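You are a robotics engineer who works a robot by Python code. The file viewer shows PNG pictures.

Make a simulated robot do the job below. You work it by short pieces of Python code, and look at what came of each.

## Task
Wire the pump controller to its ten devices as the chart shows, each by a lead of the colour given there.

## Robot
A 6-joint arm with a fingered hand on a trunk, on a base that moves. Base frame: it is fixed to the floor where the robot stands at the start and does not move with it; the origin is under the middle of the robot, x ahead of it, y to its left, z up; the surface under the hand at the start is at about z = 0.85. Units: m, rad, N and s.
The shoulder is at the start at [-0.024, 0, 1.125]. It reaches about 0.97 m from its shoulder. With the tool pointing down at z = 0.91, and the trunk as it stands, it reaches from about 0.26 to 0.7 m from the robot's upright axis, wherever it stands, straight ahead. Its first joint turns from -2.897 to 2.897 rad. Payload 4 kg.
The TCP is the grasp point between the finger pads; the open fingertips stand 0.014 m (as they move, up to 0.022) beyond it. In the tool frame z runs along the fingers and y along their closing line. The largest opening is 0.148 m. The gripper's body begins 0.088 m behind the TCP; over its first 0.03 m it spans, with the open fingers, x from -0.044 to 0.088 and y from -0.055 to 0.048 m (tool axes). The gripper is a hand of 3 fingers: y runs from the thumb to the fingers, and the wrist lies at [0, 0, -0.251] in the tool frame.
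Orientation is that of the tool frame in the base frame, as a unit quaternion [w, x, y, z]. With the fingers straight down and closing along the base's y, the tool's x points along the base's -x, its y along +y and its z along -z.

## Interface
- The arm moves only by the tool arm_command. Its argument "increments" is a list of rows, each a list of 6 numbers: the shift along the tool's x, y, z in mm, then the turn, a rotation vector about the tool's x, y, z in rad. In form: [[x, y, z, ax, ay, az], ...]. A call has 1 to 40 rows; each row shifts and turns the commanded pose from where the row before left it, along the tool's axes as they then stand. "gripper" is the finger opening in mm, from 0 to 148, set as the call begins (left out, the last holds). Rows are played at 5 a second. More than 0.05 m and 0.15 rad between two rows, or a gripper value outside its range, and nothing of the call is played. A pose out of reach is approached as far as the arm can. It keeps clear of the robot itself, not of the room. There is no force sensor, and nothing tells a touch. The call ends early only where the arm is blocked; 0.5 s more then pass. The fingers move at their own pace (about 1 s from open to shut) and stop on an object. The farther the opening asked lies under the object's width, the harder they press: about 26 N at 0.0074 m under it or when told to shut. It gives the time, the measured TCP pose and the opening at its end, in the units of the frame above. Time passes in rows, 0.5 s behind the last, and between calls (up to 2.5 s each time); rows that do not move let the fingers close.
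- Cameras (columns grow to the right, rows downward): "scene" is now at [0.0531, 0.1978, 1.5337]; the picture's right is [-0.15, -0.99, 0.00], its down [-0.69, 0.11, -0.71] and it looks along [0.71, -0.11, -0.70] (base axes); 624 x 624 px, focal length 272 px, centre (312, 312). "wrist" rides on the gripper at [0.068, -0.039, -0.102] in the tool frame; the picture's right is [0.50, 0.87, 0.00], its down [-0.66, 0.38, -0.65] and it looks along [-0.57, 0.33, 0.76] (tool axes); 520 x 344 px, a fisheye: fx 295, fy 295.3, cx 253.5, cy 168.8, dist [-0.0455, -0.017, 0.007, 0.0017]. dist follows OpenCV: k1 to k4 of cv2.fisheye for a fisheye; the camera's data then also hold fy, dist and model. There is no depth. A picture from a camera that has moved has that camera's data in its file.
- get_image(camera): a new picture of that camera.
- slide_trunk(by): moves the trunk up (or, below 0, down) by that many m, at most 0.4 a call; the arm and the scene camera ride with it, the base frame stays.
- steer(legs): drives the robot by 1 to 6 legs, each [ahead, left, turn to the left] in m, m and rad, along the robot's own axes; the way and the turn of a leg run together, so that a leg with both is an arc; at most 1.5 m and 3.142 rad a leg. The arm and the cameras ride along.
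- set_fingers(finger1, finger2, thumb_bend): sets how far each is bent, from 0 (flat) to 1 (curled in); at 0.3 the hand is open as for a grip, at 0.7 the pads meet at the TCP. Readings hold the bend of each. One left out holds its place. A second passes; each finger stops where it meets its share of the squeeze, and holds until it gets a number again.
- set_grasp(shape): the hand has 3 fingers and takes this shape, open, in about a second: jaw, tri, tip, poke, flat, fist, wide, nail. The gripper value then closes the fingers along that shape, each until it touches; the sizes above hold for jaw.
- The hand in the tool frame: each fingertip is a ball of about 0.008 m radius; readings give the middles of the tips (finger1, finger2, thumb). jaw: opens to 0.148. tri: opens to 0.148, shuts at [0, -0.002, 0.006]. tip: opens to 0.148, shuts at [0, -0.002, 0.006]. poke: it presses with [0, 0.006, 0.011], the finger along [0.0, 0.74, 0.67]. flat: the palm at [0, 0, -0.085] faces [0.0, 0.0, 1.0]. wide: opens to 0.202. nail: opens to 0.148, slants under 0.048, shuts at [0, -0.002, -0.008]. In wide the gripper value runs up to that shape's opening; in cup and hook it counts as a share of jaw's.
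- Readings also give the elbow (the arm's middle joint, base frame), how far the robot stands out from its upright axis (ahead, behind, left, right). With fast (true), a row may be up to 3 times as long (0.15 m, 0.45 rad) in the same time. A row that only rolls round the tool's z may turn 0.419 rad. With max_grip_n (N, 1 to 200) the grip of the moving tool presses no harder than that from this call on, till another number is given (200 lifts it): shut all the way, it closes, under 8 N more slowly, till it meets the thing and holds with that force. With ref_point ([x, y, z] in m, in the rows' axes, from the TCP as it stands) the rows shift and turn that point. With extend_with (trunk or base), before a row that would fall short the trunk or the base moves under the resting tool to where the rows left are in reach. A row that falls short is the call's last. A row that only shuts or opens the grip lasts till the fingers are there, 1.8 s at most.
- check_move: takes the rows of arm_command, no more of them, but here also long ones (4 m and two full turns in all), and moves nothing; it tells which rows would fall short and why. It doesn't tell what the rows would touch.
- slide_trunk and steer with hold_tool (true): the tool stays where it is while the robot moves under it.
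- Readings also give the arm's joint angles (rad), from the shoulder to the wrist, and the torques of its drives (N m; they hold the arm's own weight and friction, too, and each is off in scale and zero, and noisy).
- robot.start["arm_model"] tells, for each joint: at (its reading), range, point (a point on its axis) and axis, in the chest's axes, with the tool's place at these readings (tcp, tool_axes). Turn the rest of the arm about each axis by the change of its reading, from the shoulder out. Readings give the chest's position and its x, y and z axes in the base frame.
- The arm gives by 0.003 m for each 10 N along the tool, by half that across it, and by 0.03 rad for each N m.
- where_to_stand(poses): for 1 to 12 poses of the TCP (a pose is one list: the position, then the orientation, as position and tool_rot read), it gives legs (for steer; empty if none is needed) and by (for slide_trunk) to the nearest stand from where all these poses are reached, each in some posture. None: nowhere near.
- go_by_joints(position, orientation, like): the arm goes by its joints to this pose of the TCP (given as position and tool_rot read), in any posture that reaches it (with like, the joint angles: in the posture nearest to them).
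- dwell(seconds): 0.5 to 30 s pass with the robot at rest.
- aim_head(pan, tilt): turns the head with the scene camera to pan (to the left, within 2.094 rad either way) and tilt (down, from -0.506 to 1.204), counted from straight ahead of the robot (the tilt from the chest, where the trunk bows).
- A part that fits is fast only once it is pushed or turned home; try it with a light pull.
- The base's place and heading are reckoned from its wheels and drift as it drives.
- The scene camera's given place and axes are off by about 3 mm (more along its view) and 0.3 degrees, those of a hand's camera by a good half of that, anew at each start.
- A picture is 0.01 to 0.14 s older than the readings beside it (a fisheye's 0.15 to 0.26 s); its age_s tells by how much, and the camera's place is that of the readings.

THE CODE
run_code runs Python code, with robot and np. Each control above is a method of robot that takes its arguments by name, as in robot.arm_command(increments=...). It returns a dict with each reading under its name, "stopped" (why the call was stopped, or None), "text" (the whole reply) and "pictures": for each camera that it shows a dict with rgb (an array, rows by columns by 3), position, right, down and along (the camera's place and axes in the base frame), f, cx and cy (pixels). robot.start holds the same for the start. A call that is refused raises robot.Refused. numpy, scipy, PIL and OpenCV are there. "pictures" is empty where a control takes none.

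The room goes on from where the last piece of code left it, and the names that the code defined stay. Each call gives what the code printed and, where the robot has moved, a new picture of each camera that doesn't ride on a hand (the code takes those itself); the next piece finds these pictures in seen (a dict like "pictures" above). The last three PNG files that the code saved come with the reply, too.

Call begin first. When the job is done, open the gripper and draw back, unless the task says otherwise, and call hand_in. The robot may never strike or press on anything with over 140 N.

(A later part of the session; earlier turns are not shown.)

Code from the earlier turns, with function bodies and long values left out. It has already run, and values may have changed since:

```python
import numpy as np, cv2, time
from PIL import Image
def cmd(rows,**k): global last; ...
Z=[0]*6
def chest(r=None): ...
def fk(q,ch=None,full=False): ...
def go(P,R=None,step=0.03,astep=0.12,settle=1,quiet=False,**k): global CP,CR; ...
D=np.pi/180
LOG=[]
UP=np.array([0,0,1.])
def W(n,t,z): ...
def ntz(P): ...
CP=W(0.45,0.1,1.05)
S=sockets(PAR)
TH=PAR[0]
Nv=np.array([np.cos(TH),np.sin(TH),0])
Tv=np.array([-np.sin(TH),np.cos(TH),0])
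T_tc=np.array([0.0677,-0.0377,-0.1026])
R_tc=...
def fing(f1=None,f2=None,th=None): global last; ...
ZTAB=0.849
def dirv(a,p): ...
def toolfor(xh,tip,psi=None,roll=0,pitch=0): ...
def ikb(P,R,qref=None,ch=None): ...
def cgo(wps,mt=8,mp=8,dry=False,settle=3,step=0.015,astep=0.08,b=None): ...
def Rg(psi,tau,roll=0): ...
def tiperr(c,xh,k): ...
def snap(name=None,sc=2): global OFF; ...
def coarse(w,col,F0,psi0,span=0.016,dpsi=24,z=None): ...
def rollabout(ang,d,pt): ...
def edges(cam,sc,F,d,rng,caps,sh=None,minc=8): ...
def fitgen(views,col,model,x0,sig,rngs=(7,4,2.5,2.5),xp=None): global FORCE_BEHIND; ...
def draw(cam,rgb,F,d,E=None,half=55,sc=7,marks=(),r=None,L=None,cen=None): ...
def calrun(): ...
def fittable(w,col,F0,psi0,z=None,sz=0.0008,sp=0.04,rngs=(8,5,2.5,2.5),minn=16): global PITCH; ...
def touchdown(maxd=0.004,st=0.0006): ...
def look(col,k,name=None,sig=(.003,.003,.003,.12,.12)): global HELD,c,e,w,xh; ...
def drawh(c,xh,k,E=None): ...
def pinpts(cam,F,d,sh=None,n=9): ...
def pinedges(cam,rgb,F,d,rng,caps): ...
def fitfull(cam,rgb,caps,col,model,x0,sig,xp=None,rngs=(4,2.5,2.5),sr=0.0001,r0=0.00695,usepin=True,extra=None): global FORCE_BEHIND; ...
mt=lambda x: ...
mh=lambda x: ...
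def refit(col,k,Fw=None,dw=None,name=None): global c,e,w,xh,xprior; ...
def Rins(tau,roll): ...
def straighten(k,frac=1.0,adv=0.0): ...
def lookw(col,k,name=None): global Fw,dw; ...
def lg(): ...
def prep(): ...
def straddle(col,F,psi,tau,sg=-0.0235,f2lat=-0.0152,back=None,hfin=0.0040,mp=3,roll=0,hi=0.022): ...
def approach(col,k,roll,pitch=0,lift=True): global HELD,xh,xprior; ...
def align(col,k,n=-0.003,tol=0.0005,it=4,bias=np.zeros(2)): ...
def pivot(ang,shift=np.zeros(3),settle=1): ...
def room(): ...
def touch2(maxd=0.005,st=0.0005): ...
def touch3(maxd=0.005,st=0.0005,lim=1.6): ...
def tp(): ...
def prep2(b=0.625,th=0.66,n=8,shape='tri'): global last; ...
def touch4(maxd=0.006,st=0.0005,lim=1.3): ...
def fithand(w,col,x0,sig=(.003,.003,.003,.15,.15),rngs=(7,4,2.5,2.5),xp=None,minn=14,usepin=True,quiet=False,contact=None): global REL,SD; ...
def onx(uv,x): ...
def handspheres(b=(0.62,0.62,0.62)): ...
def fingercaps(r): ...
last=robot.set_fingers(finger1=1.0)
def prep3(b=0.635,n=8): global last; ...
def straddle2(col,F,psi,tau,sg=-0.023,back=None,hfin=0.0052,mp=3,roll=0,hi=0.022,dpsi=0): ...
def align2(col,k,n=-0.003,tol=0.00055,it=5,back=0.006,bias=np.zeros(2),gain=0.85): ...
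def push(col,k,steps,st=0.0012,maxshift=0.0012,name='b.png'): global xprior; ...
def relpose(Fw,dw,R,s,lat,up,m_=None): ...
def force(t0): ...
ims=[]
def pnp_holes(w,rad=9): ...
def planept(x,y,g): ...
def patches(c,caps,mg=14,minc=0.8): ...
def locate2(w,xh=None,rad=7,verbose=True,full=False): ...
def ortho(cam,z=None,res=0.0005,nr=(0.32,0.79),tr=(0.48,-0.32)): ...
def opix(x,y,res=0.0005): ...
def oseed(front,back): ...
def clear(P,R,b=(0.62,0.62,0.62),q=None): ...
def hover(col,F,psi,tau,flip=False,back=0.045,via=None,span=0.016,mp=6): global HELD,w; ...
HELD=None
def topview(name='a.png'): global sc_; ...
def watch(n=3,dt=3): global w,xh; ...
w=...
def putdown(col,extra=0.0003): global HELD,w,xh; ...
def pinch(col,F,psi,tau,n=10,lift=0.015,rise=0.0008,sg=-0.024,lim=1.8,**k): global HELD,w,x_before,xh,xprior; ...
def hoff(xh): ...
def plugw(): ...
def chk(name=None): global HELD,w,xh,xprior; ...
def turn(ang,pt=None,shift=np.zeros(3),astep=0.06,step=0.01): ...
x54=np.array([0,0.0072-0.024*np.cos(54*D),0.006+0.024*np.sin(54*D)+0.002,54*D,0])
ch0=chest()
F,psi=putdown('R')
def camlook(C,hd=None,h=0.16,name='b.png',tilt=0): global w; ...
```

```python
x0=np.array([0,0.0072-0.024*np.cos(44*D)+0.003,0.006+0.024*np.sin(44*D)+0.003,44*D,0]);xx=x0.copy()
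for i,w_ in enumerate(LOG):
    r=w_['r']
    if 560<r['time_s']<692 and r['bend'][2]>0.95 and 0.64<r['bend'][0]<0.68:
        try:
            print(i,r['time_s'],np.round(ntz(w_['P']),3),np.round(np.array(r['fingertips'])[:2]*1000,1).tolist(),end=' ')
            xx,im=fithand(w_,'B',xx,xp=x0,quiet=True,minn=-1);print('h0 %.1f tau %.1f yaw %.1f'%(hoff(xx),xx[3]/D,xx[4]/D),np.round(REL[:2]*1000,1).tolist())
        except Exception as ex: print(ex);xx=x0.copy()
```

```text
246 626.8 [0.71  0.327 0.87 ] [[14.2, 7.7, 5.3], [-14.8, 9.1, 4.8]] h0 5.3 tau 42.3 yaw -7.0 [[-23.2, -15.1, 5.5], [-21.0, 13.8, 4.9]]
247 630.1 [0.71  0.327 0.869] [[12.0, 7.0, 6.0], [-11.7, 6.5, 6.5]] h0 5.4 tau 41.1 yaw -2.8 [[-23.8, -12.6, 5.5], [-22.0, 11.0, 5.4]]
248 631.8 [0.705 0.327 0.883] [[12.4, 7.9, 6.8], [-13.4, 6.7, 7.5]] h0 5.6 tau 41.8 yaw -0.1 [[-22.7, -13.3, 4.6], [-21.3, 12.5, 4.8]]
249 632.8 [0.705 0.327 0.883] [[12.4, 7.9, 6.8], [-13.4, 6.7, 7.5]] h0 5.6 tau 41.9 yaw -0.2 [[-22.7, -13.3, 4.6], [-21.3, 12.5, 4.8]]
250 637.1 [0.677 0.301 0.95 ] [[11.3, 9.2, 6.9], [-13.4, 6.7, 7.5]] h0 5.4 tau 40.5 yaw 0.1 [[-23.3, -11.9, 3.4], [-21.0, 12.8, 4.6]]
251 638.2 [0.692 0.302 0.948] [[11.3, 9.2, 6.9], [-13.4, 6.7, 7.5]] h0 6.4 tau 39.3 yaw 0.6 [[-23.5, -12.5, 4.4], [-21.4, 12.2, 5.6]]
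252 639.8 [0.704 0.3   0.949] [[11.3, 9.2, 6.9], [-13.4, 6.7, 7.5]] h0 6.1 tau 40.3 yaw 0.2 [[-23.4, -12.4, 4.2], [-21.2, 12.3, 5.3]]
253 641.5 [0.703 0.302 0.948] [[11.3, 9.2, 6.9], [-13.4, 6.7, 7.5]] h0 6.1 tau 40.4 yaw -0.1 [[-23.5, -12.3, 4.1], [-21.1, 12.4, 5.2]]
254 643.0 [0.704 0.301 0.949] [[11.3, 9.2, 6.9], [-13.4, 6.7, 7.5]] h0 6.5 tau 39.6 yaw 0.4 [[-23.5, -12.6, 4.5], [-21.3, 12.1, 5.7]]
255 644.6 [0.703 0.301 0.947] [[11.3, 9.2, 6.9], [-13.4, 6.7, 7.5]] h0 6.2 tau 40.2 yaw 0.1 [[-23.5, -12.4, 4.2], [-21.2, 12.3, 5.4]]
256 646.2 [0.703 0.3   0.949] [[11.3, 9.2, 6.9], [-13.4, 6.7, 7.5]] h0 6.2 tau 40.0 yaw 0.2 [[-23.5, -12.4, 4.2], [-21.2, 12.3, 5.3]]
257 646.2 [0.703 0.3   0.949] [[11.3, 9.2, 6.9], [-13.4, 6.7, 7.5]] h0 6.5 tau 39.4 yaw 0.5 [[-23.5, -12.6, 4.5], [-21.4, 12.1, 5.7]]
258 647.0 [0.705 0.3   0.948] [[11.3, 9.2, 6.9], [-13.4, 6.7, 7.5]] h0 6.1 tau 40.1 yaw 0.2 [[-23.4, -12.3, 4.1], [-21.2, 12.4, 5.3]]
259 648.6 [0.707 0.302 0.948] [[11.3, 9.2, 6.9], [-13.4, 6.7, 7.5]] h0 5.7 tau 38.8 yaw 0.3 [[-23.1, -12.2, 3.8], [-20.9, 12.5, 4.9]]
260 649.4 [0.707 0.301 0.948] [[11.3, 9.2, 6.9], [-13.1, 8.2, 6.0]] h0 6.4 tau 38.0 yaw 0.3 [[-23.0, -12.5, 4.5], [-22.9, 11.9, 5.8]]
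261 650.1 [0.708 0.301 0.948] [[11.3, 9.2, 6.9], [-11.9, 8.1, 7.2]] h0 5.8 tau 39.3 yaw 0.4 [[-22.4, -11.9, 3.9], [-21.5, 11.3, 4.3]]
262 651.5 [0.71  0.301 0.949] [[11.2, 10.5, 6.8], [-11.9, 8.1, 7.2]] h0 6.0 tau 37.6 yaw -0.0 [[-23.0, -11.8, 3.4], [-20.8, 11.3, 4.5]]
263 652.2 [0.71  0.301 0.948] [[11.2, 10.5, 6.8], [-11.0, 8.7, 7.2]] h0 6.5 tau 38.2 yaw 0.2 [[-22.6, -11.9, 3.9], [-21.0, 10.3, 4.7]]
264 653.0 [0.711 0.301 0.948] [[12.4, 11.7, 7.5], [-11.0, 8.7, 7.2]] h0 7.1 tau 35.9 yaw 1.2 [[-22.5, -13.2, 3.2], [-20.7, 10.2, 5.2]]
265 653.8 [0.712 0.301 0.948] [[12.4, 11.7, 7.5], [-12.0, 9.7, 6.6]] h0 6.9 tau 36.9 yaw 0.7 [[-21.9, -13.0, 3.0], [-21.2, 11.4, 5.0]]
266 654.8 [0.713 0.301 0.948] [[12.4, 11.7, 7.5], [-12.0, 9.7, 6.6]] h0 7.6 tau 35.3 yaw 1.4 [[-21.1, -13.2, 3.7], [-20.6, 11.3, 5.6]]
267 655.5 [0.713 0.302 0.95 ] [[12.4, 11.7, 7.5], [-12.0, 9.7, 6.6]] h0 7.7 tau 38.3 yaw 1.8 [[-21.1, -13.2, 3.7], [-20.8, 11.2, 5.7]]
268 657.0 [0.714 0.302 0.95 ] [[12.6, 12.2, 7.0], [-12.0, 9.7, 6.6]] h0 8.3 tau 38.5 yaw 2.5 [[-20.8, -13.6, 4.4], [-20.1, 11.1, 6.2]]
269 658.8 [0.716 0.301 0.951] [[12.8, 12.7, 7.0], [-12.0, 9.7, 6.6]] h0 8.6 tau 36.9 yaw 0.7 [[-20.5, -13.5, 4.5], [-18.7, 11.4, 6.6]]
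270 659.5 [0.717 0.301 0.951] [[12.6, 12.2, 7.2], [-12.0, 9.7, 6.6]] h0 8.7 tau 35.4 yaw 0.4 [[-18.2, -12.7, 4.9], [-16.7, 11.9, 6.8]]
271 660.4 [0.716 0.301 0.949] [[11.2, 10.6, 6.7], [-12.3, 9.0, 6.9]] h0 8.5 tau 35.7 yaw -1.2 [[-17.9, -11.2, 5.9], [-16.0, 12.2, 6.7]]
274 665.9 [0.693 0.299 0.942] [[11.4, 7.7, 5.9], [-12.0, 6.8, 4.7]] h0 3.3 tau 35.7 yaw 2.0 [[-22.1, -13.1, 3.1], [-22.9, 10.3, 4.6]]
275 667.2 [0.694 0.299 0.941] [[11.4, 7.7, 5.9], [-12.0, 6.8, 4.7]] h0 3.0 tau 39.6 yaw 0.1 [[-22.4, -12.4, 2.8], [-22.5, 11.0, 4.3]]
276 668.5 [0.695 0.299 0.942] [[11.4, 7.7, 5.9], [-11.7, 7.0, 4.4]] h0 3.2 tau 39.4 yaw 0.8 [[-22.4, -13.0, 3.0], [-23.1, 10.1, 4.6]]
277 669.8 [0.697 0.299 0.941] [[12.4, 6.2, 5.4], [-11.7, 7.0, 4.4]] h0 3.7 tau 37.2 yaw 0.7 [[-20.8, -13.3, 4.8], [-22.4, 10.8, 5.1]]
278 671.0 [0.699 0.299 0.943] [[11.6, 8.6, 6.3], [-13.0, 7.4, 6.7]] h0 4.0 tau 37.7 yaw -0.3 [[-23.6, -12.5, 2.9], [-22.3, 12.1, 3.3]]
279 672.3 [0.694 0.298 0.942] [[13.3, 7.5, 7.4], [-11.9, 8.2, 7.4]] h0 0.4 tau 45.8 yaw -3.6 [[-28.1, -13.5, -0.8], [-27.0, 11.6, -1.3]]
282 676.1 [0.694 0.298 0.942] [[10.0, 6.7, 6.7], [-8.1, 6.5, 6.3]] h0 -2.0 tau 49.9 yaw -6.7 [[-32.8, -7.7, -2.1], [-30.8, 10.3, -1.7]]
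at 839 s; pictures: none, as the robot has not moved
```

```python
print(sorted(set((w_['r']['shape']) for w_ in LOG)))
for i,w_ in enumerate(LOG):
    if w_['r']['shape'] not in('fingers',): print(i,w_['r']['time_s'],w_['r']['shape'],w_['r']['finger_gap'],np.round(ntz(w_['P']),3),np.round(np.array(w_['r']['fingertips'])*1000,1).tolist())
cgo([(W(0.45,0.2,1.0),Rg(130*D,0))],step=0.025,astep=0.12,settle=0)
last=robot.set_grasp(shape='nail');cmd([Z]*15,gripper=60,max_grip_n=20);ims=[]
for g_ in(48,36,24,14,6,0):
    cmd([Z]*4,gripper=g_);print(g_,last['finger_gap'],last['bend'],tp());ims.append(snap()['rgb'][60:300,130:430])
Image.fromarray(np.vstack([np.hstack(ims[:3]),np.hstack(ims[3:])])).resize((1800,960),Image.LANCZOS).save('a.png')
```

```text
['fingers', 'jaw', 'nail']
Traceback (most recent call last):
  File "code152", line 3, in <module>
    if w_['r']['shape'] not in('fingers',): print(i,w_['r']['time_s'],w_['r']['shape'],w_['r']['finger_gap'],np.round(ntz(w_['P']),3),np.round(np.array(w_['r']['fingertips'])*1000,1).tolist())
                                                                                                                          ~~^^^^^
KeyError: 'P'
at 839 s; pictures: none, as the robot has not moved
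```

```python
for i,w_ in enumerate(LOG):
    if w_['r']['shape'] not in('fingers',): print(i,w_['r']['time_s'],w_['r']['shape'],w_['r']['finger_gap'],np.round(ntz(np.array(w_['r']['position'])),3),np.round(np.array(w_['r']['fingertips'])*1000,1).tolist())
cgo([(W(0.45,0.2,1.0),Rg(130*D,0))],step=0.025,astep=0.12,settle=0)
last=robot.set_grasp(shape='nail');cmd([Z]*15,gripper=60,max_grip_n=20);ims=[]
for g_ in(48,36,24,14,6,0):
    cmd([Z]*4,gripper=g_);print(g_,last['finger_gap'],last['bend'],tp());ims.append(snap()['rgb'][60:300,130:430])
Image.fromarray(np.vstack([np.hstack(ims[:3]),np.hstack(ims[3:])])).resize((1800,960),Image.LANCZOS).save('a.png')
```

```text
0 33.0 jaw 0.1479 [0.482 0.107 1.099] [[70.9, 41.5, 6.4], [-70.5, 40.8, 5.9], [0.5, -82.1, 5.3]]
1 34.9 jaw 0.1479 [0.448 0.197 0.932] [[70.9, 41.5, 6.4], [-70.5, 40.8, 5.9], [0.5, -82.1, 5.3]]
2 40.4 jaw 0.1479 [0.632 0.327 0.999] [[70.9, 41.5, 6.4], [-70.5, 40.8, 5.9], [0.5, -82.1, 5.3]]
3 42.3 jaw 0.1479 [0.63  0.199 0.999] [[70.9, 41.5, 6.4], [-70.5, 40.8, 5.9], [0.5, -82.1, 5.3]]
4 44.2 jaw 0.1479 [0.628 0.066 1.   ] [[70.9, 41.5, 6.4], [-70.5, 40.8, 5.9], [0.5, -82.1, 5.3]]
5 46.1 jaw 0.1479 [ 0.628 -0.062  1.002] [[70.9, 41.5, 6.4], [-70.5, 40.8, 5.9], [0.5, -82.1, 5.3]]
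6 48.0 jaw 0.1479 [ 0.628 -0.192  1.   ] [[70.9, 41.5, 6.4], [-70.5, 40.8, 5.9], [0.5, -82.1, 5.3]]
7 51.1 jaw 0.1479 [ 0.618 -0.153  1.081] [[70.9, 41.5, 6.4], [-70.5, 40.8, 5.9], [0.5, -82.1, 5.3]]
8 53.0 jaw 0.1479 [ 0.62  -0.023  1.078] [[70.9, 41.5, 6.4], [-70.5, 40.8, 5.9], [0.5, -82.1, 5.3]]
9 54.9 jaw 0.1479 [0.621 0.107 1.08 ] [[70.9, 41.5, 6.4], [-70.5, 40.8, 5.9], [0.5, -82.1, 5.3]]
10 56.6 jaw 0.1479 [0.621 0.217 1.081] [[70.9, 41.5, 6.4], [-70.5, 40.8, 5.9], [0.5, -82.1, 5.3]]
11 58.3 jaw 0.1479 [0.58  0.316 1.081] [[70.9, 41.5, 6.4], [-70.5, 40.8, 5.9], [0.5, -82.1, 5.3]]
12 72.7 jaw 0.1479 [0.58  0.278 1.081] [[70.9, 41.5, 6.4], [-70.5, 40.8, 5.9], [0.5, -82.1, 5.3]]
13 75.0 jaw 0.1479 [0.622 0.101 1.079] [[70.9, 41.5, 6.4], [-70.5, 40.8, 5.9], [0.5, -82.1, 5.3]]
14 77.1 jaw 0.1479 [ 0.621 -0.08   1.079] [[70.9, 41.5, 6.4], [-70.5, 40.8, 5.9], [0.5, -82.1, 5.3]]
15 79.8 jaw 0.1479 [0.62  0.001 1.03 ] [[70.9, 41.5, 6.4], [-70.5, 40.8, 5.9], [0.5, -82.1, 5.3]]
16 82.9 jaw 0.1479 [0.631 0.1   1.061] [[70.9, 41.5, 6.4], [-70.5, 40.8, 5.9], [0.5, -82.1, 5.3]]
17 86.0 jaw 0.1479 [0.631 0.15  1.058] [[70.9, 41.5, 6.4], [-70.5, 40.8, 5.9], [0.5, -82.1, 5.3]]
18 89.1 jaw 0.1479 [0.641 0.251 1.079] [[70.9, 41.5, 6.4], [-70.5, 40.8, 5.9], [0.5, -82.1, 5.3]]
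19 91.2 jaw 0.1479 [0.64  0.101 1.04 ] [[70.9, 41.5, 6.4], [-70.5, 40.8, 5.9], [0.5, -82.1, 5.3]]
20 93.5 jaw 0.1479 [ 0.64  -0.082  1.08 ] [[70.9, 41.5, 6.4], [-70.5, 40.8, 5.9], [0.5, -82.1, 5.3]]
21 95.6 jaw 0.1479 [0.642 0.051 1.08 ] [[70.9, 41.5, 6.4], [-70.5, 40.8, 5.9], [0.5, -82.1, 5.3]]
206 480.4 nail 0.0322 [0.63  0.302 0.947] [[20.8, 12.7, -7.6], [-20.7, 11.8, -7.7], [-0.1, -23.5, -8.5]]
207 484.4 nail 0.0115 [0.63  0.302 0.947] [[12.3, 6.8, -8.8], [-10.3, 7.6, -7.9], [0.2, -14.1, -7.5]]
cgo True 10 rows dip 0 err 0.0000 jump 0.08 table 78.5 tip panel 88.5 cam j6 1.49..1.53 qend [-0.36 -0.08  0.    1.46 -0.09  1.53  1.43]
at ntz [0.4493 0.1986 1.0032] err [-0.4 -1.5  3.2] [-1.2 -2.6 10.5] j [-0.367, -0.082, 0.0, 1.454, -0.091, 1.539, 1.424]
48 0.0486 [0.61, 0.61, 0.49] [[27.2, 15.9, -7.8], [-27.8, 15.9, -7.4], [0.0, -32.6, -8.6]]
36 0.0355 [0.65, 0.65, 0.53] [[22.4, 13.3, -8.8], [-22.6, 12.6, -9.5], [-0.5, -26.1, -8.6]]
24 0.0237 [0.69, 0.69, 0.57] [[17.7, 9.1, -8.4], [-17.4, 10.3, -8.2], [0.0, -19.8, -8.5]]
14 0.0137 [0.72, 0.72, 0.6] [[12.7, 8.4, -7.4], [-12.7, 7.3, -8.3], [0.2, -14.4, -7.9]]
6 0.0065 [0.73, 0.73, 0.62] [[9.3, 6.2, -8.3], [-9.4, 5.8, -8.1], [0.4, -11.5, -8.6]]
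0 0.0 [0.75, 0.75, 0.85] [[5.7, 3.8, -8.4], [-6.2, 3.7, -7.3], [0.2, -6.6, -9.4]]
at 857 s; pictures: scene, a.png
```

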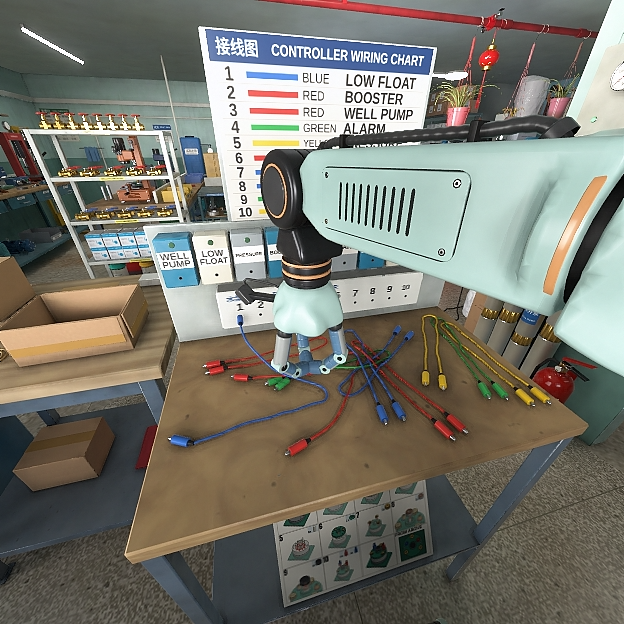

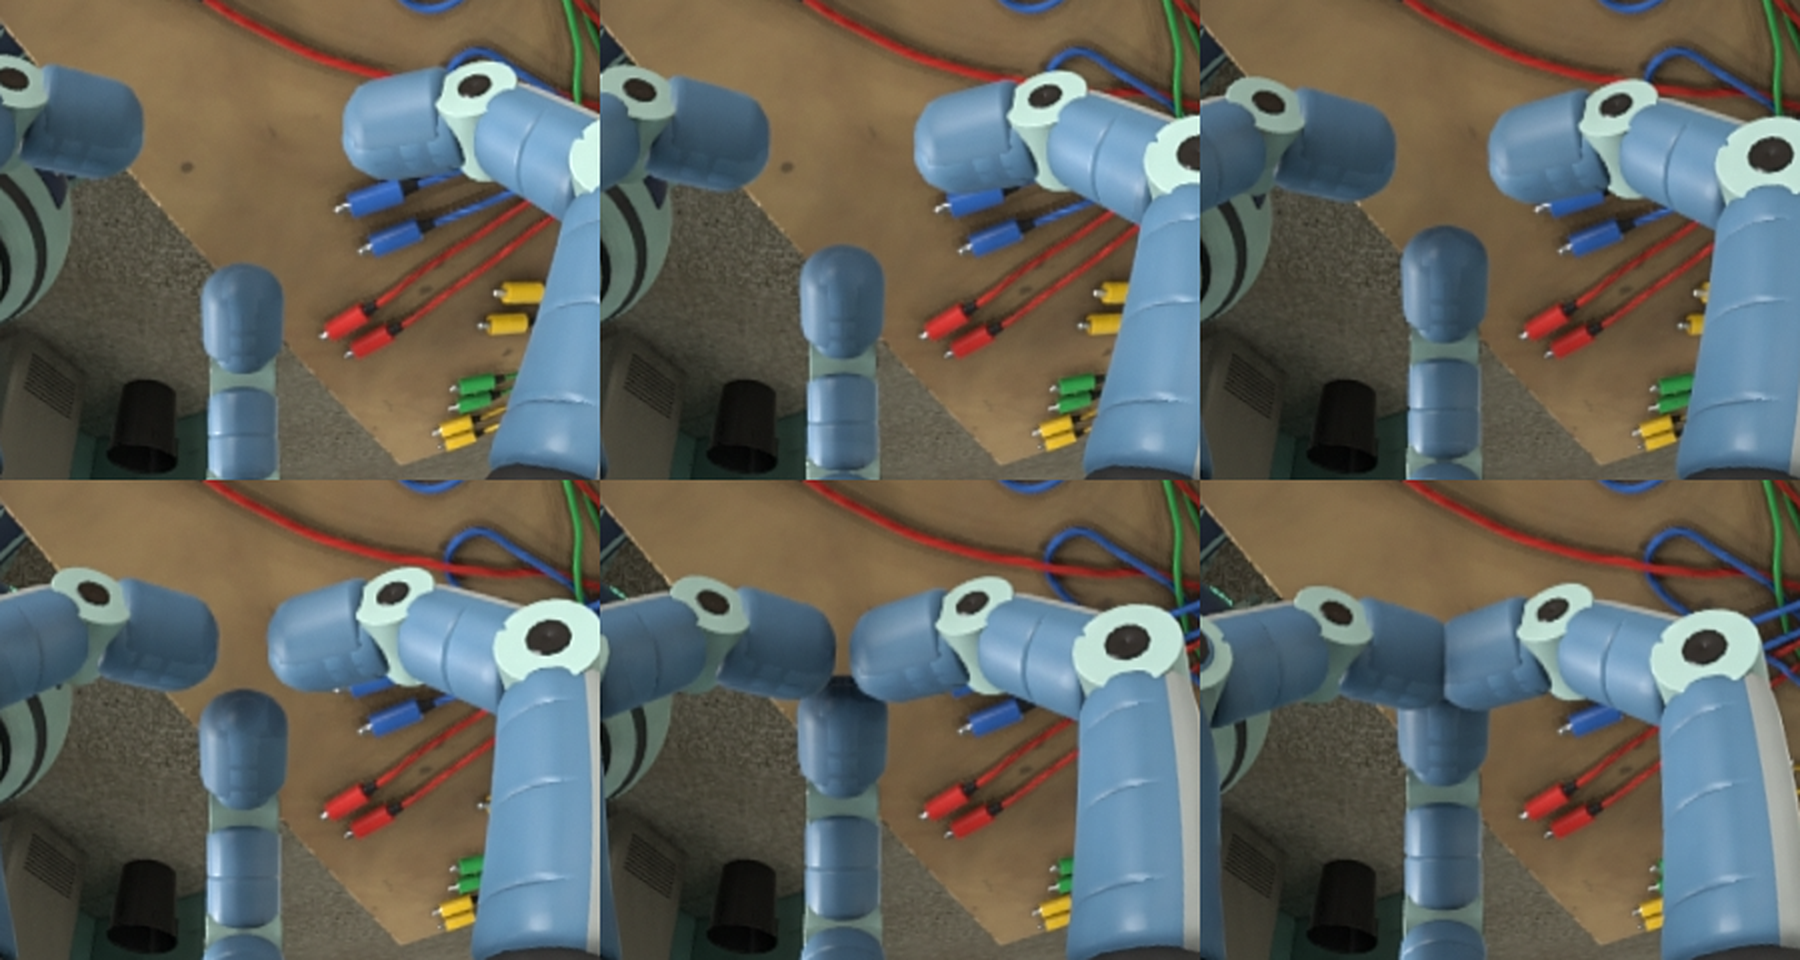

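```python
def touch5(maxd=0.008,st=0.0007,lim=1.6):
    t0=np.array(last['joint torques'])
    for i in range(int(round(maxd/st))):
        go(CP-[0,0,st],settle=0,quiet=True);dt=np.array(last['joint torques'])-t0
        if dt[1]+dt[3]>lim: print('touch after %.1f mm'%((i+1)*st*1000),np.round(dt[[1,3,5]],2),'z %.4f'%fk(np.array(last['joint angles']))[0][2]);return True
    print('no touch');return False
def nailpose(F,psi,sgn,h,yo=-0.0055,sc=-0.015,dpsi=0):
    R=Rg(psi+sgn*np.pi/2+dpsi,0);C=F+sc*dirv(psi,0);C=np.array([C[0],C[1],ZTAB+0.001+h]);return C-R@np.array([0,yo,0]),R
def naildown(col,F,psi,sgn,op=34,via=[],mp=6,**k):
    global w,HELD
    HELD=None;ims=[]
    cmd([Z],gripper=op,max_grip_n=20)
    cgo(list(via)+[nailpose(F,psi,sgn,0.035,**k)],mt=-5,mp=mp,settle=2,step=0.02,astep=0.1,b=(0.6,0.6,0.6))
    w=snap();F,psi=coarse(w,col,F,psi);F,psi,im=fittable(w,col,F,psi,minn=12);ims.append(im)
    P,R=nailpose(F,psi,sgn,0.016,**k);go(P+(CP-w['P']),R,step=0.008,settle=2,quiet=True)
    w=snap();F,psi,im=fittable(w,col,F,psi,minn=12);ims.append(im)
    P,R=nailpose(F,psi,sgn,0.004,**k);off=CP-w['P'];go(P+off+0.011*UP,R,step=0.004,settle=0,quiet=True);go(P+off,R,step=0.004,settle=2,quiet=True)
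    touch5();w=snap('b.png',3);lg();Image.fromarray(np.hstack(ims)).save('a.png')
    return F,psi
F,psi=naildown('R',F,psi,1)
cmd([Z]*8,gripper=0,max_grip_n=6);lg();print(last['finger_gap']);i1=snap()['rgb']
go(CP+0.02*UP,step=0.005,settle=2,quiet=True);lg();print(last['finger_gap']);i2=snap()['rgb']
Image.fromarray(np.hstack([i1[50:290,130:400],i2[50:290,130:400]])).resize((1890,840),Image.LANCZOS).save('c.png')
```

```text
cgo True 15 rows dip 0 err 0.0000 jump 0.09 table 32.5 dip panel 212.3 pip-plug0 j6 1.20..1.51 qend [-0.43 -0.08  0.    1.8  -0.11  1.2   0.11]
at ntz [0.4262 0.2263 0.8864] err [-0.8 -0.2  1.4] [-8.2 -2.3  7.4] j [-0.436, -0.086, 0.0, 1.801, -0.119, 1.204, 0.113]
coarse 1.00 moved 1.1 mm
fit ntz [0.4184 0.2371 0.8542] psi 121.0 pitch 0.8 {0: (48, 0.13), 1: (6, 0.03), 2: (9, 0.05), 4: (5, 1.55)}
fit ntz [0.418  0.2375 0.8534] psi 119.9 pitch -1.6 {0: (45, 0.14), 1: (6, 0.02), 2: (7, 0.76), 4: (6, 0.49)}
touch after 4.2 mm [1.61 0.06 0.13] z 0.8500
   866.3 [0.66, 0.66, 0.54] [[20.7, 11.7, -8.5], [-22.0, 12.2, -7.9], [-0.5, -24.4, -7.7]] [-1.08, -11.59, 0.32, -6.4, 0.12, 0.14, 0.06]
   868.1 [0.73, 0.73, 0.58] [[10.8, 7.7, -9.9], [-10.9, 7.5, -10.0], [0.2, -18.6, -8.5]] [-1.39, -12.59, 0.64, -6.76, 0.15, 0.02, 0.0]
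0.017
   869.5 [0.73, 0.73, 0.58] [[10.8, 7.7, -9.9], [-10.0, 6.9, -10.2], [0.2, -18.6, -8.5]] [-0.96, -12.7, 0.16, -7.67, 0.15, 0.07, -0.02]
0.0165
at 870 s; pictures: scene, b.png, a.png, c.png
```

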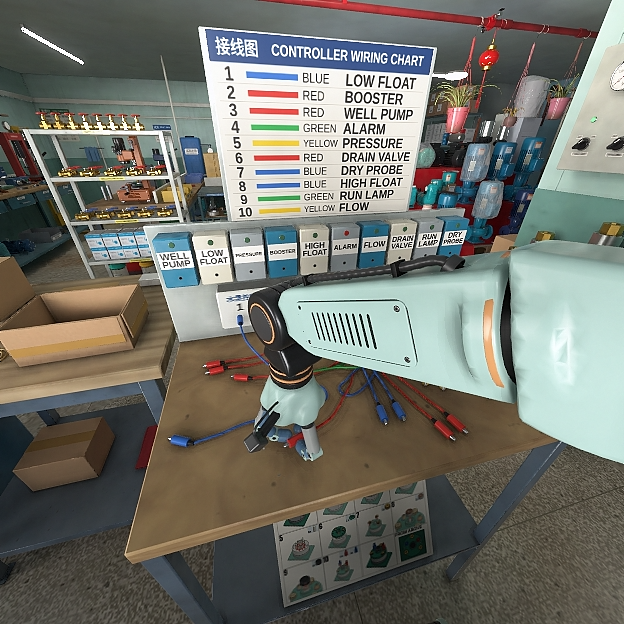

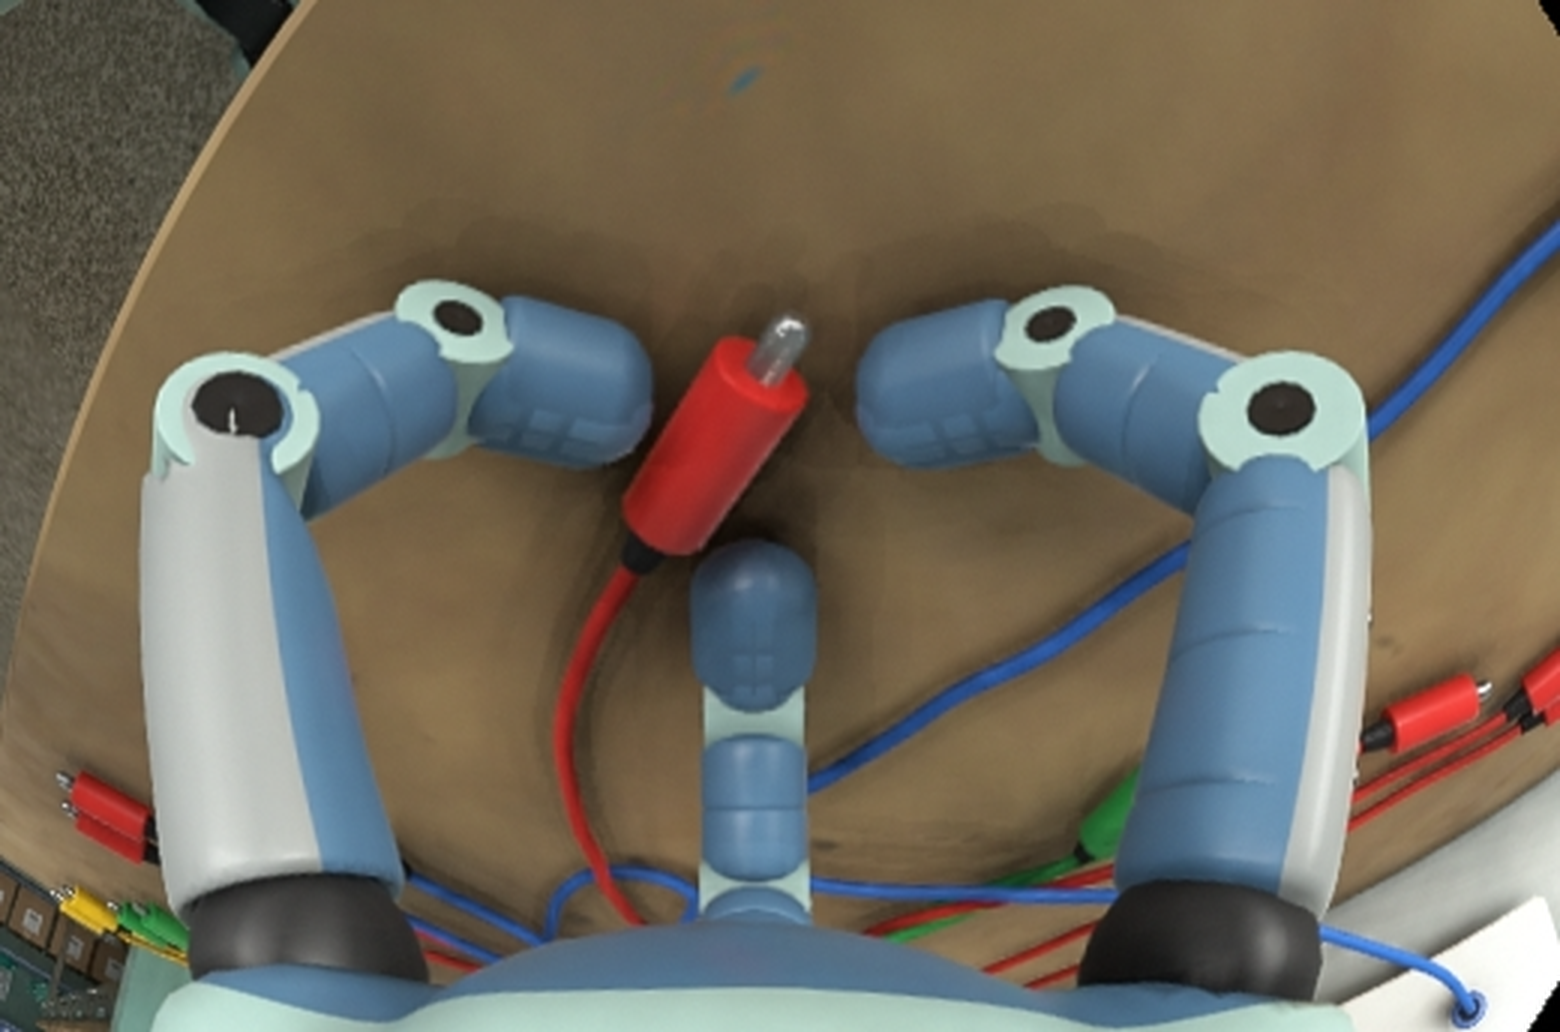

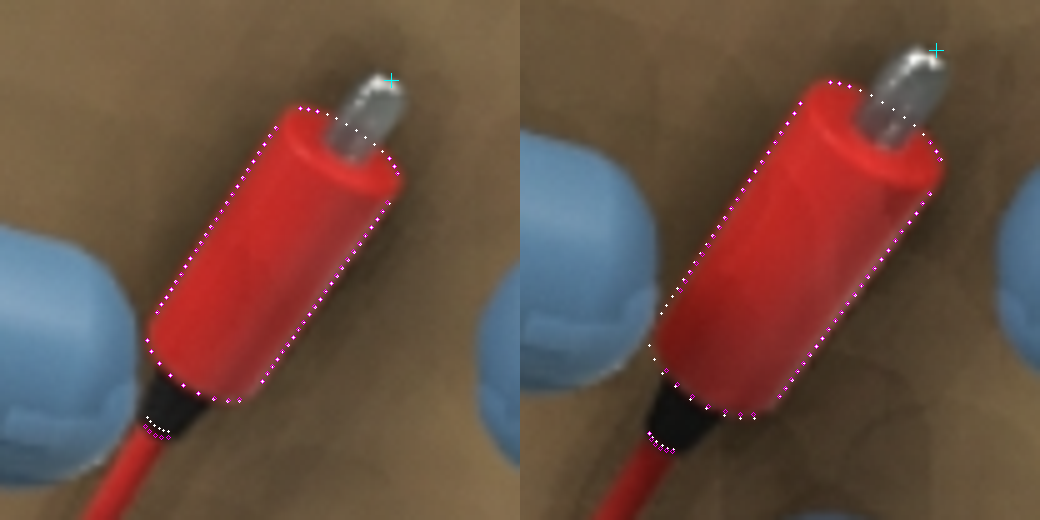

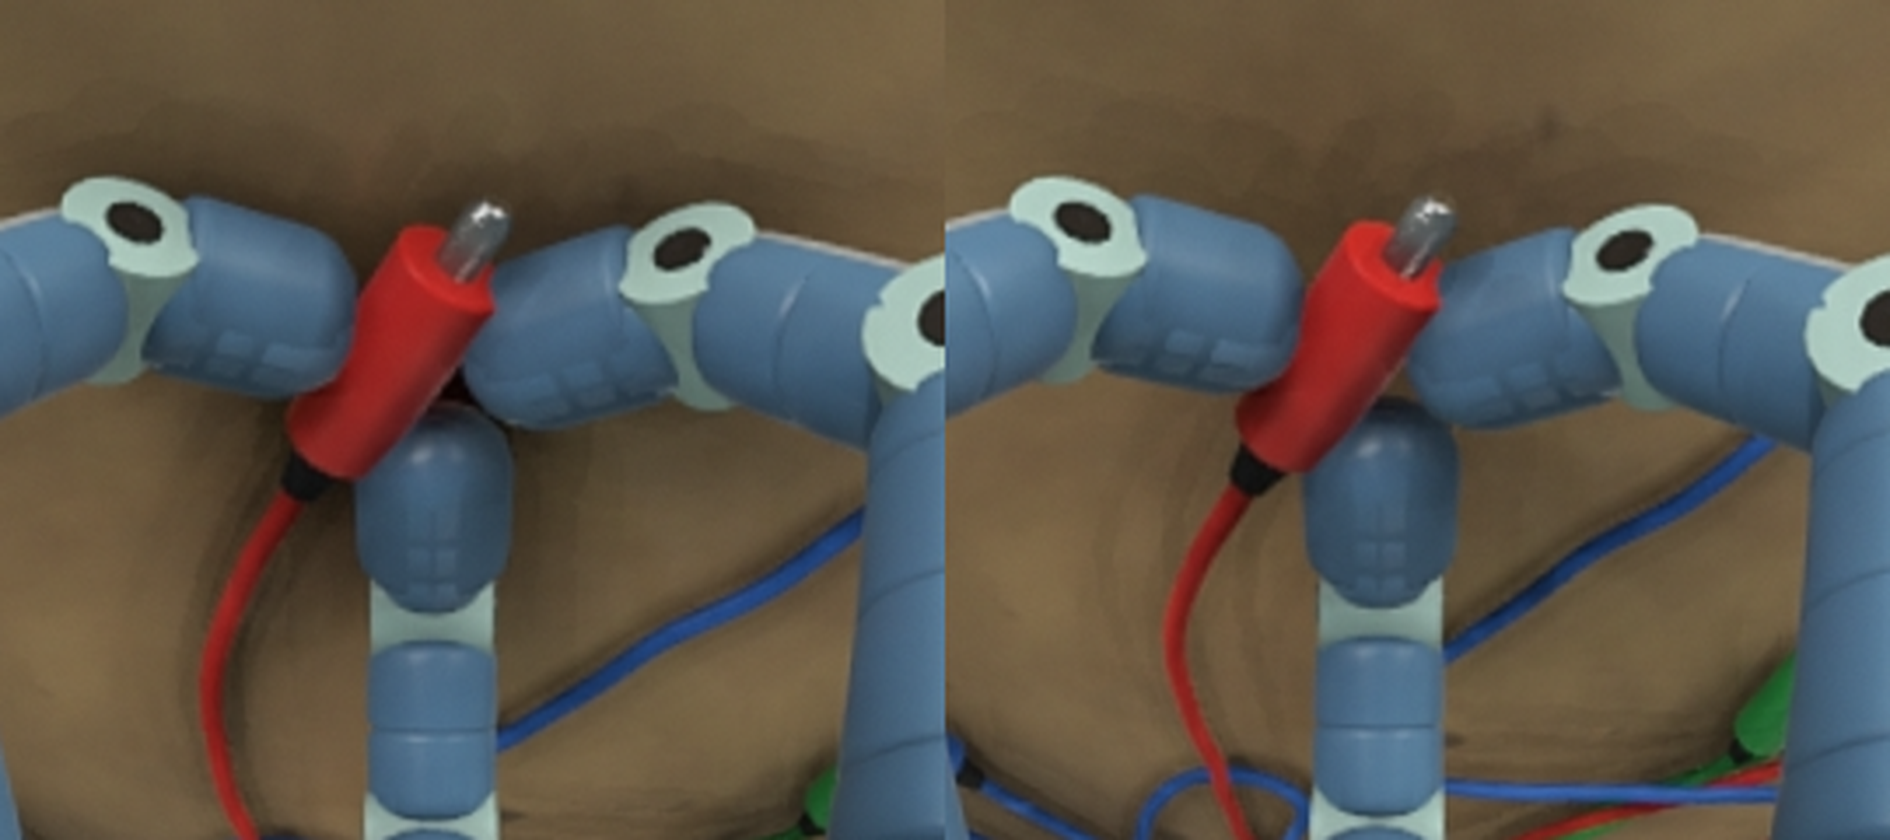

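```python
def crop(w_=None): return (w_ or snap())['rgb'][50:290,130:400]
ims=[i2[50:290,130:400]]
cmd([Z]*5,max_grip_n=15);lg();ims.append(crop())
P,R=rollabout(-90*D,UP,CP);cgo([(P+W(0.02,0,0.01),R)],mt=0,settle=2,step=0.012,astep=0.1,b=(0.6,0.6,0.6));lg();ims.append(crop())
P,R=rollabout(90*D,UP,CP);cgo([(P-W(0.02,0,0.01),R)],mt=0,settle=2,step=0.012,astep=0.1,b=(0.6,0.6,0.6));lg();ims.append(crop())
Image.fromarray(np.vstack([np.hstack(ims[:2]),np.hstack(ims[2:])])).resize((1350,1200),Image.LANCZOS).save('c.png')
```

```text
870.6 [0.75, 0.75, 0.58] [[7.1, 8.3, -11.0], [-5.6, 8.2, -9.7], [-0.4, -16.1, -8.0]] [-1.29, -12.58, 0.21, -7.23, 0.12, -0.01, 0.04]
cgo True 16 rows dip 0 err 0.0000 jump 0.10 table 15.4 dip panel 167.2 cam-plug0 j6 1.15..1.19 qend [-0.4  -0.02  0.    1.75 -0.1   1.19  1.68]
at ntz [0.4486 0.2258 0.879 ] err [-1.1 -1.4  1.8] [-1.9 -0.5  8.3] j [-0.405, -0.028, 0.0, 1.752, -0.105, 1.192, 1.672]
   874.3 [0.75, 0.75, 0.58] [[7.1, 8.3, -11.0], [-5.6, 8.2, -9.7], [-0.4, -16.1, -8.0]] [-1.74, -13.47, 0.4, -6.97, 0.18, -0.06, -0.04]
cgo True 16 rows dip 0 err 0.0000 jump 0.10 table 14.7 dip panel 174.4 cam-plug0 j6 1.15..1.19 qend [-0.42 -0.06  0.    1.83 -0.11  1.15  0.13]
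at ntz [0.4282 0.228  0.8697] err [-1.9  0.7  2.5] [-4.5  0.3 10.6] j [-0.426, -0.063, 0.0, 1.826, -0.113, 1.159, 0.127]
   878.5 [0.75, 0.75, 0.58] [[7.1, 8.3, -11.0], [-5.6, 8.2, -9.7], [-0.4, -16.1, -8.0]] [-1.04, -12.45, 0.28, -7.47, 0.13, 0.08, 0.01]
at 879 s; pictures: scene, c.png
```

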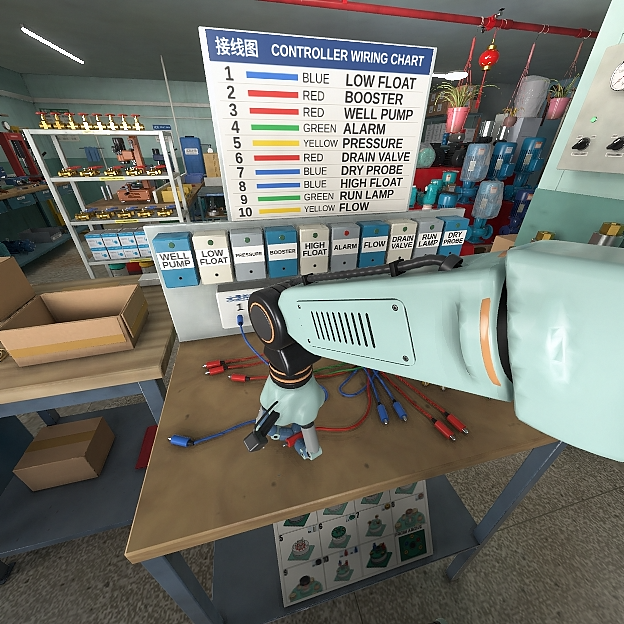

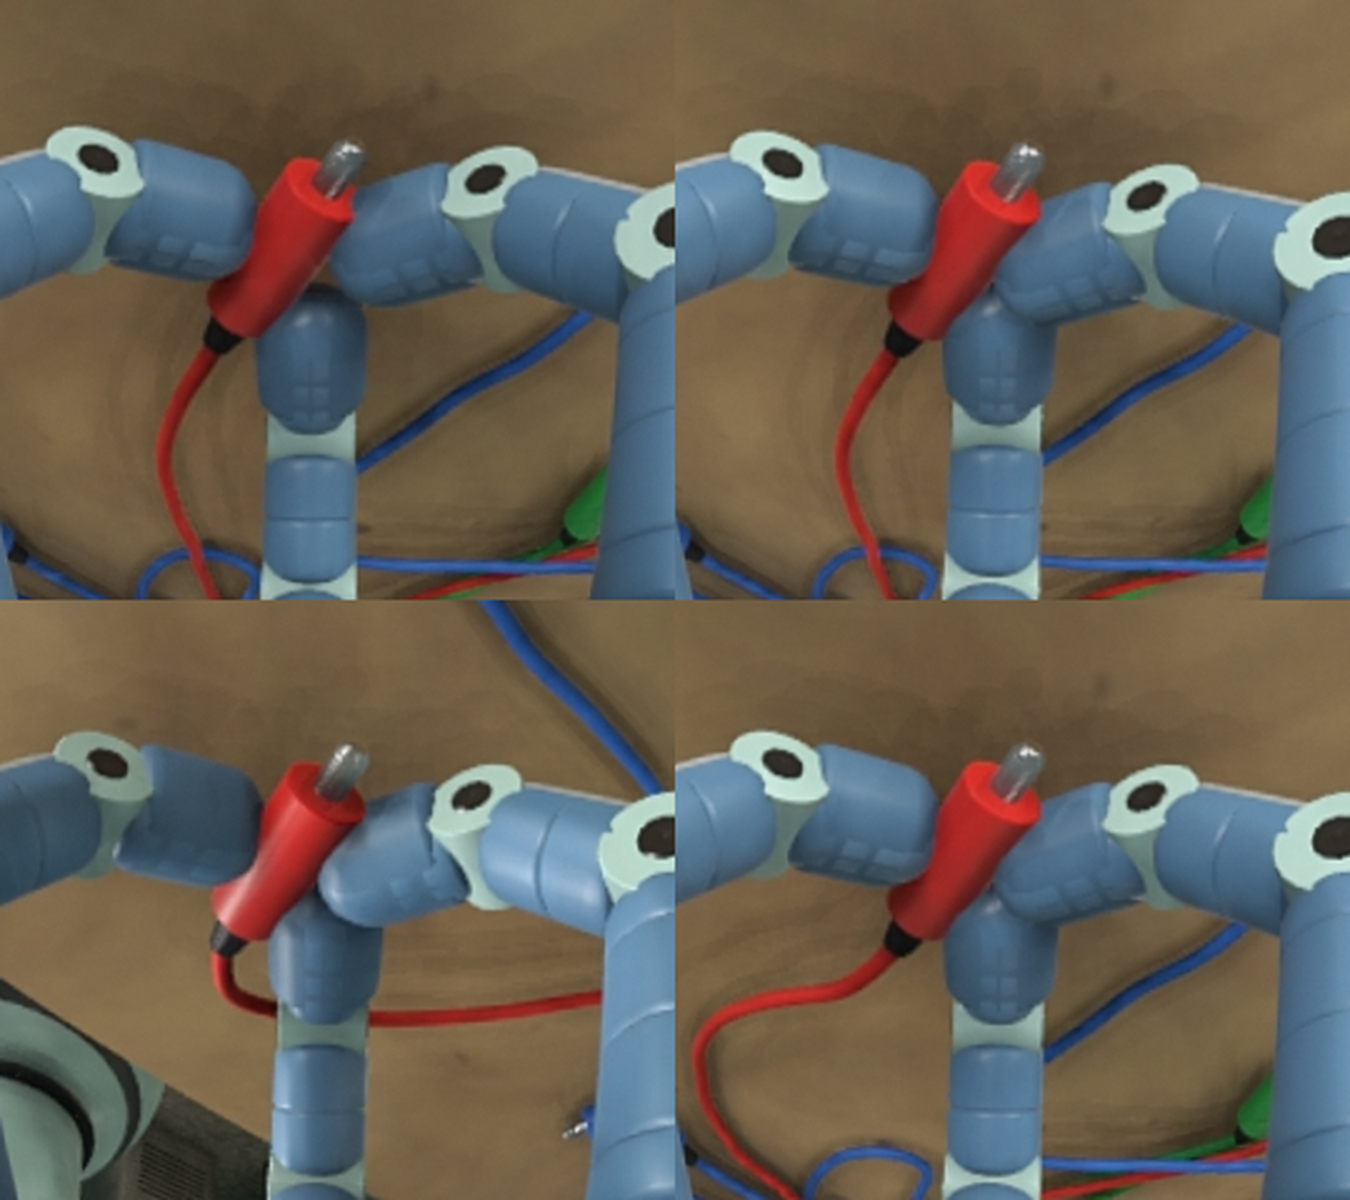

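```python
P,R=rollabout(-20*D,UP,CP);go(P+W(0.0,0.03,0),R,step=0.01,settle=1,quiet=True)
go(np.array([CP[0],CP[1],0.8525]),step=0.005,settle=2,quiet=True);cmd([Z]*3,gripper=34);go(CP+0.06*UP,step=0.01,settle=1,quiet=True)
def prepn(g=40):
    global last
    last=robot.set_grasp(shape='nail');cmd([Z]*4,gripper=g,max_grip_n=20)
    last=robot.set_fingers(thumb_bend=1.0)
    for i in range(8):
        cmd([Z]*3)
        if last['bend'][2]>0.975: break
    lg()
prepn(40);ims=[crop()]
for b_ in(0.66,0.70,0.72,0.74,0.76):
    fing(b_,b_,None);cmd([Z]*3);lg();ims.append(crop())
Image.fromarray(np.vstack([np.hstack(ims[:3]),np.hstack(ims[3:])])).resize((1620,960),Image.LANCZOS).save('a.png')
```

```text
890.5 [0.63, 0.64, 1.0] [[23.8, 14.4, -7.4], [-23.8, 14.1, -8.9], [0.0, 27.3, -38.9]] [-1.68, -12.41, 0.34, -7.26, 0.08, -0.05, 0.01]
bend [0.72, 0.72, 1.0] gap 0.0283 tips [[8.6, 4.7, -3.1], [-8.0, 5.3, -3.0], [0.5, 27.6, -37.9]] 
   892.9 [0.66, 0.66, 1.0] [[14.0, 7.9, 5.8], [-12.8, 7.6, 5.6], [-0.4, 28.0, -40.0]] [-1.41, -12.6, 0.53, -7.36, 0.15, 0.05, 0.04]
bend [0.7, 0.7, 1.0] gap 0.0386 tips [[8.2, 4.0, 5.7], [-6.7, 3.9, 5.9], [0.4, 27.0, -41.7]] 
   894.9 [0.7, 0.7, 1.0] [[8.2, 4.0, 5.7], [-6.7, 3.9, 5.9], [-0.1, 28.0, -41.2]] [-1.7, -12.88, 0.18, -7.32, 0.15, -0.05, 0.05]
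bend [0.71, 0.71, 1.0] gap 0.0367 tips [[7.2, 3.0, 5.1], [-5.8, 2.9, 4.9], [0.4, 27.7, -39.8]] 
   896.8 [0.71, 0.71, 1.0] [[7.2, 3.0, 5.1], [-5.8, 2.9, 4.9], [0.4, 27.7, -39.8]] [-1.64, -12.42, 0.4, -7.54, 0.11, 0.03, 0.02]
bend [0.72, 0.71, 1.0] gap 0.0355 tips [[5.5, 0.1, 3.3], [-6.2, 0.4, 2.7], [0.4, 27.7, -39.8]] 
   898.8 [0.72, 0.71, 1.0] [[5.5, 0.1, 3.3], [-6.2, 0.4, 2.7], [0.4, 27.7, -39.8]] [-1.67, -12.7, 0.36, -7.25, 0.13, -0.05, 0.0]
bend [0.72, 0.72, 1.0] gap 0.0353 tips [[5.7, 0.5, 1.8], [-6.4, -0.6, 1.8], [0.4, 27.7, -39.8]] 
   900.9 [0.72, 0.72, 1.0] [[5.7, 0.5, 1.8], [-6.4, -0.6, 1.8], [0.1, 27.6, -40.8]] [-1.35, -12.62, 0.42, -7.44, 0.13, -0.04, 0.04]
at 901 s; pictures: scene, a.png
```

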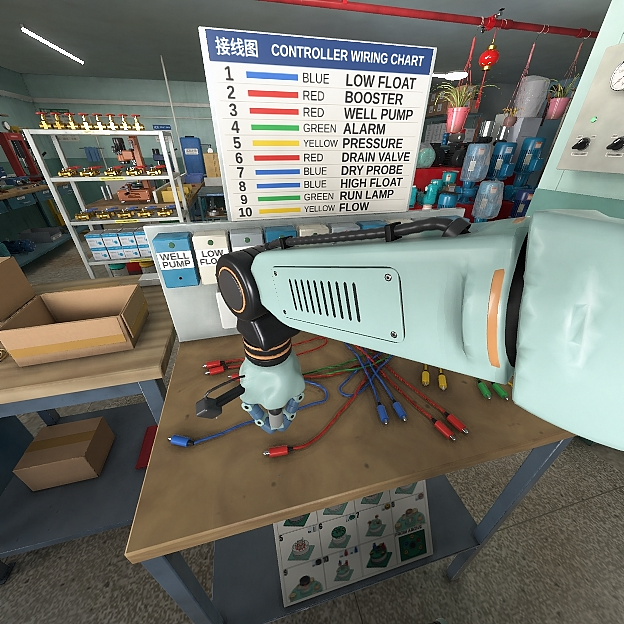

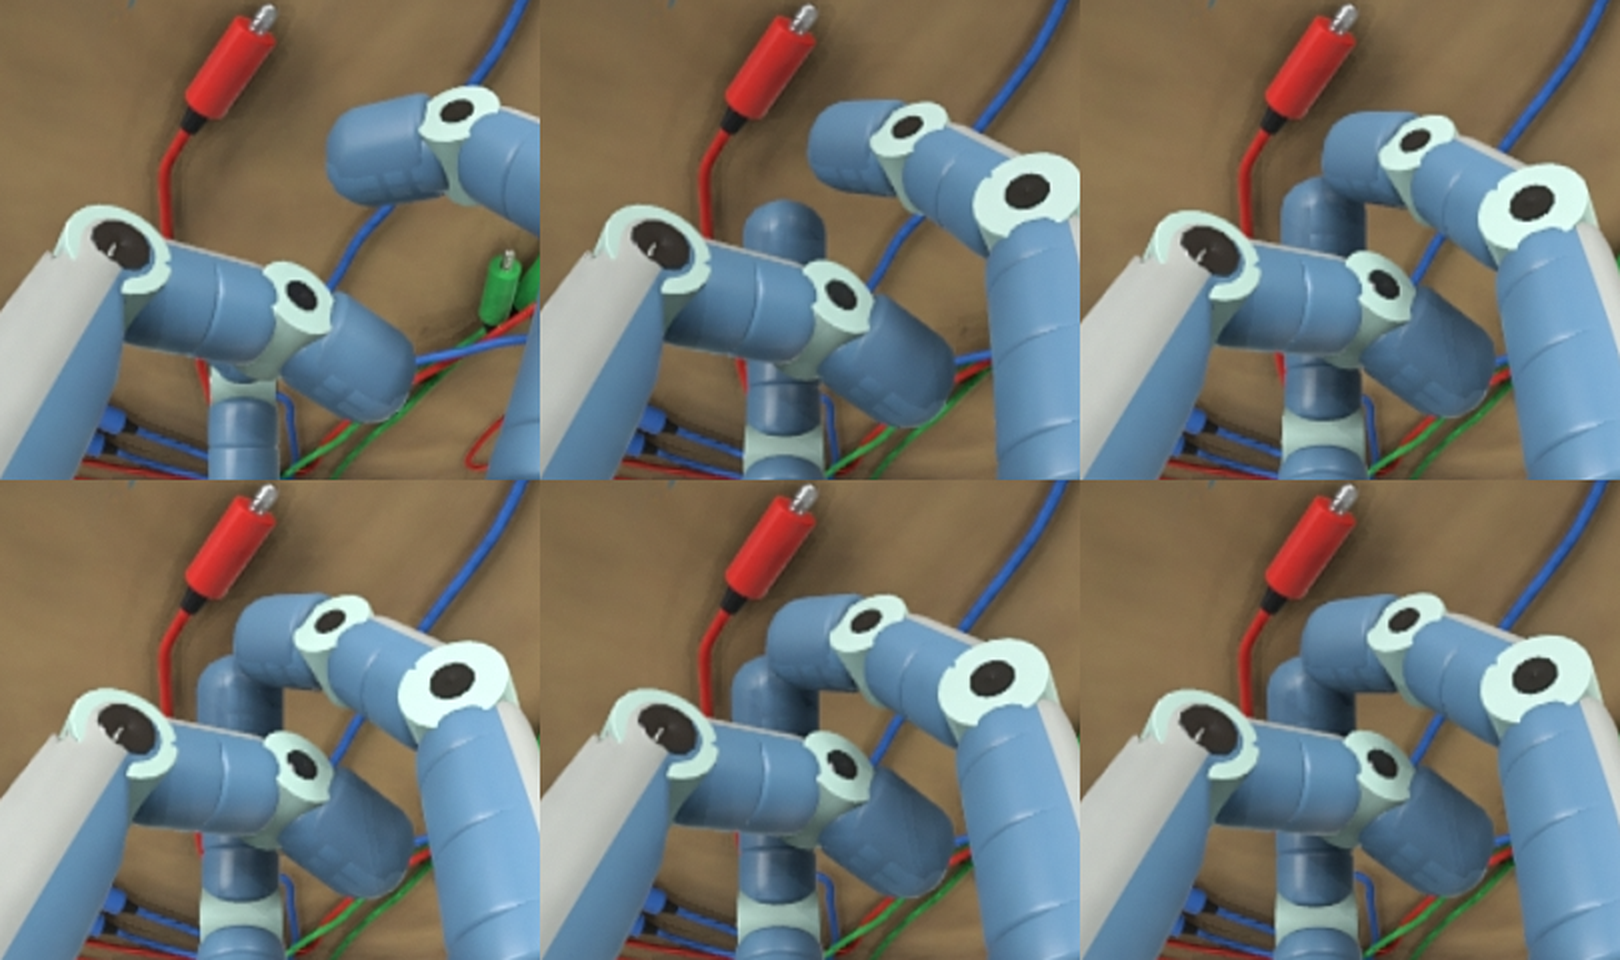

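```python
go(CP+0.04*UP,step=0.02,settle=0,quiet=True)
def trace(n=8):
    for i in range(n):
        t_=np.array(last['fingertips'][0]);print('  t %.1f b %.2f r %.1f z %.1f'%(last['time_s'],last['bend'][0],1000*(t_[0]*0.866+t_[1]*0.5),1000*t_[2]));cmd([Z])
for shp,g_,b_,n_ in(('tri',70,0.9,2),('nail',48,0.8,2),('nail',48,0.9,2),('nail',48,0.72,2)):
    last=robot.set_grasp(shape=shp);cmd([Z]*8,gripper=g_,max_grip_n=20);cmd([Z],max_grip_n=n_);print(shp,b_,tp()[0])
    last=robot.set_fingers(finger1=b_);trace(7)
```

```text
tri 0.9 [36.7, 21.4, 6.0]
  t 908.4 b 0.54 r 36.7 z 7.3
  t 909.1 b 0.58 r 32.4 z 5.0
  t 909.8 b 0.60 r 27.3 z 2.5
  t 910.5 b 0.63 r 23.0 z 0.4
  t 911.2 b 0.66 r 19.7 z -0.9
  t 911.9 b 0.70 r 15.2 z -2.6
  t 912.6 b 0.72 r 11.5 z -4.3
nail 0.8 [28.2, 16.1, -9.4]
  t 919.0 b 0.61 r 31.0 z -6.4
  t 919.3 b 0.62 r 31.0 z -6.4
  t 919.9 b 0.62 r 28.4 z -4.8
  t 920.2 b 0.62 r 27.8 z -4.9
  t 920.5 b 0.63 r 27.8 z -4.9
  t 920.9 b 0.64 r 26.7 z -5.1
  t 921.2 b 0.64 r 25.4 z -4.9
nail 0.9 [27.8, 15.3, -8.9]
  t 927.5 b 0.62 r 30.6 z -7.4
  t 927.9 b 0.62 r 27.8 z -7.0
  t 928.3 b 0.63 r 27.5 z -7.4
  t 928.7 b 0.64 r 25.7 z -6.7
  t 929.1 b 0.64 r 25.7 z -6.7
  t 929.5 b 0.65 r 25.6 z -7.4
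  t 929.8 b 0.65 r 24.9 z -6.8
nail 0.72 [27.8, 16.3, -7.6]
  t 935.9 b 0.61 r 30.8 z -6.0
  t 936.2 b 0.62 r 30.8 z -6.0
  t 936.6 b 0.62 r 29.1 z -6.1
  t 936.9 b 0.63 r 27.9 z -6.3
  t 937.3 b 0.63 r 27.4 z -6.7
  t 937.6 b 0.64 r 27.2 z -6.2
  t 937.9 b 0.64 r 25.3 z -6.3
at 938 s; pictures: scene
```

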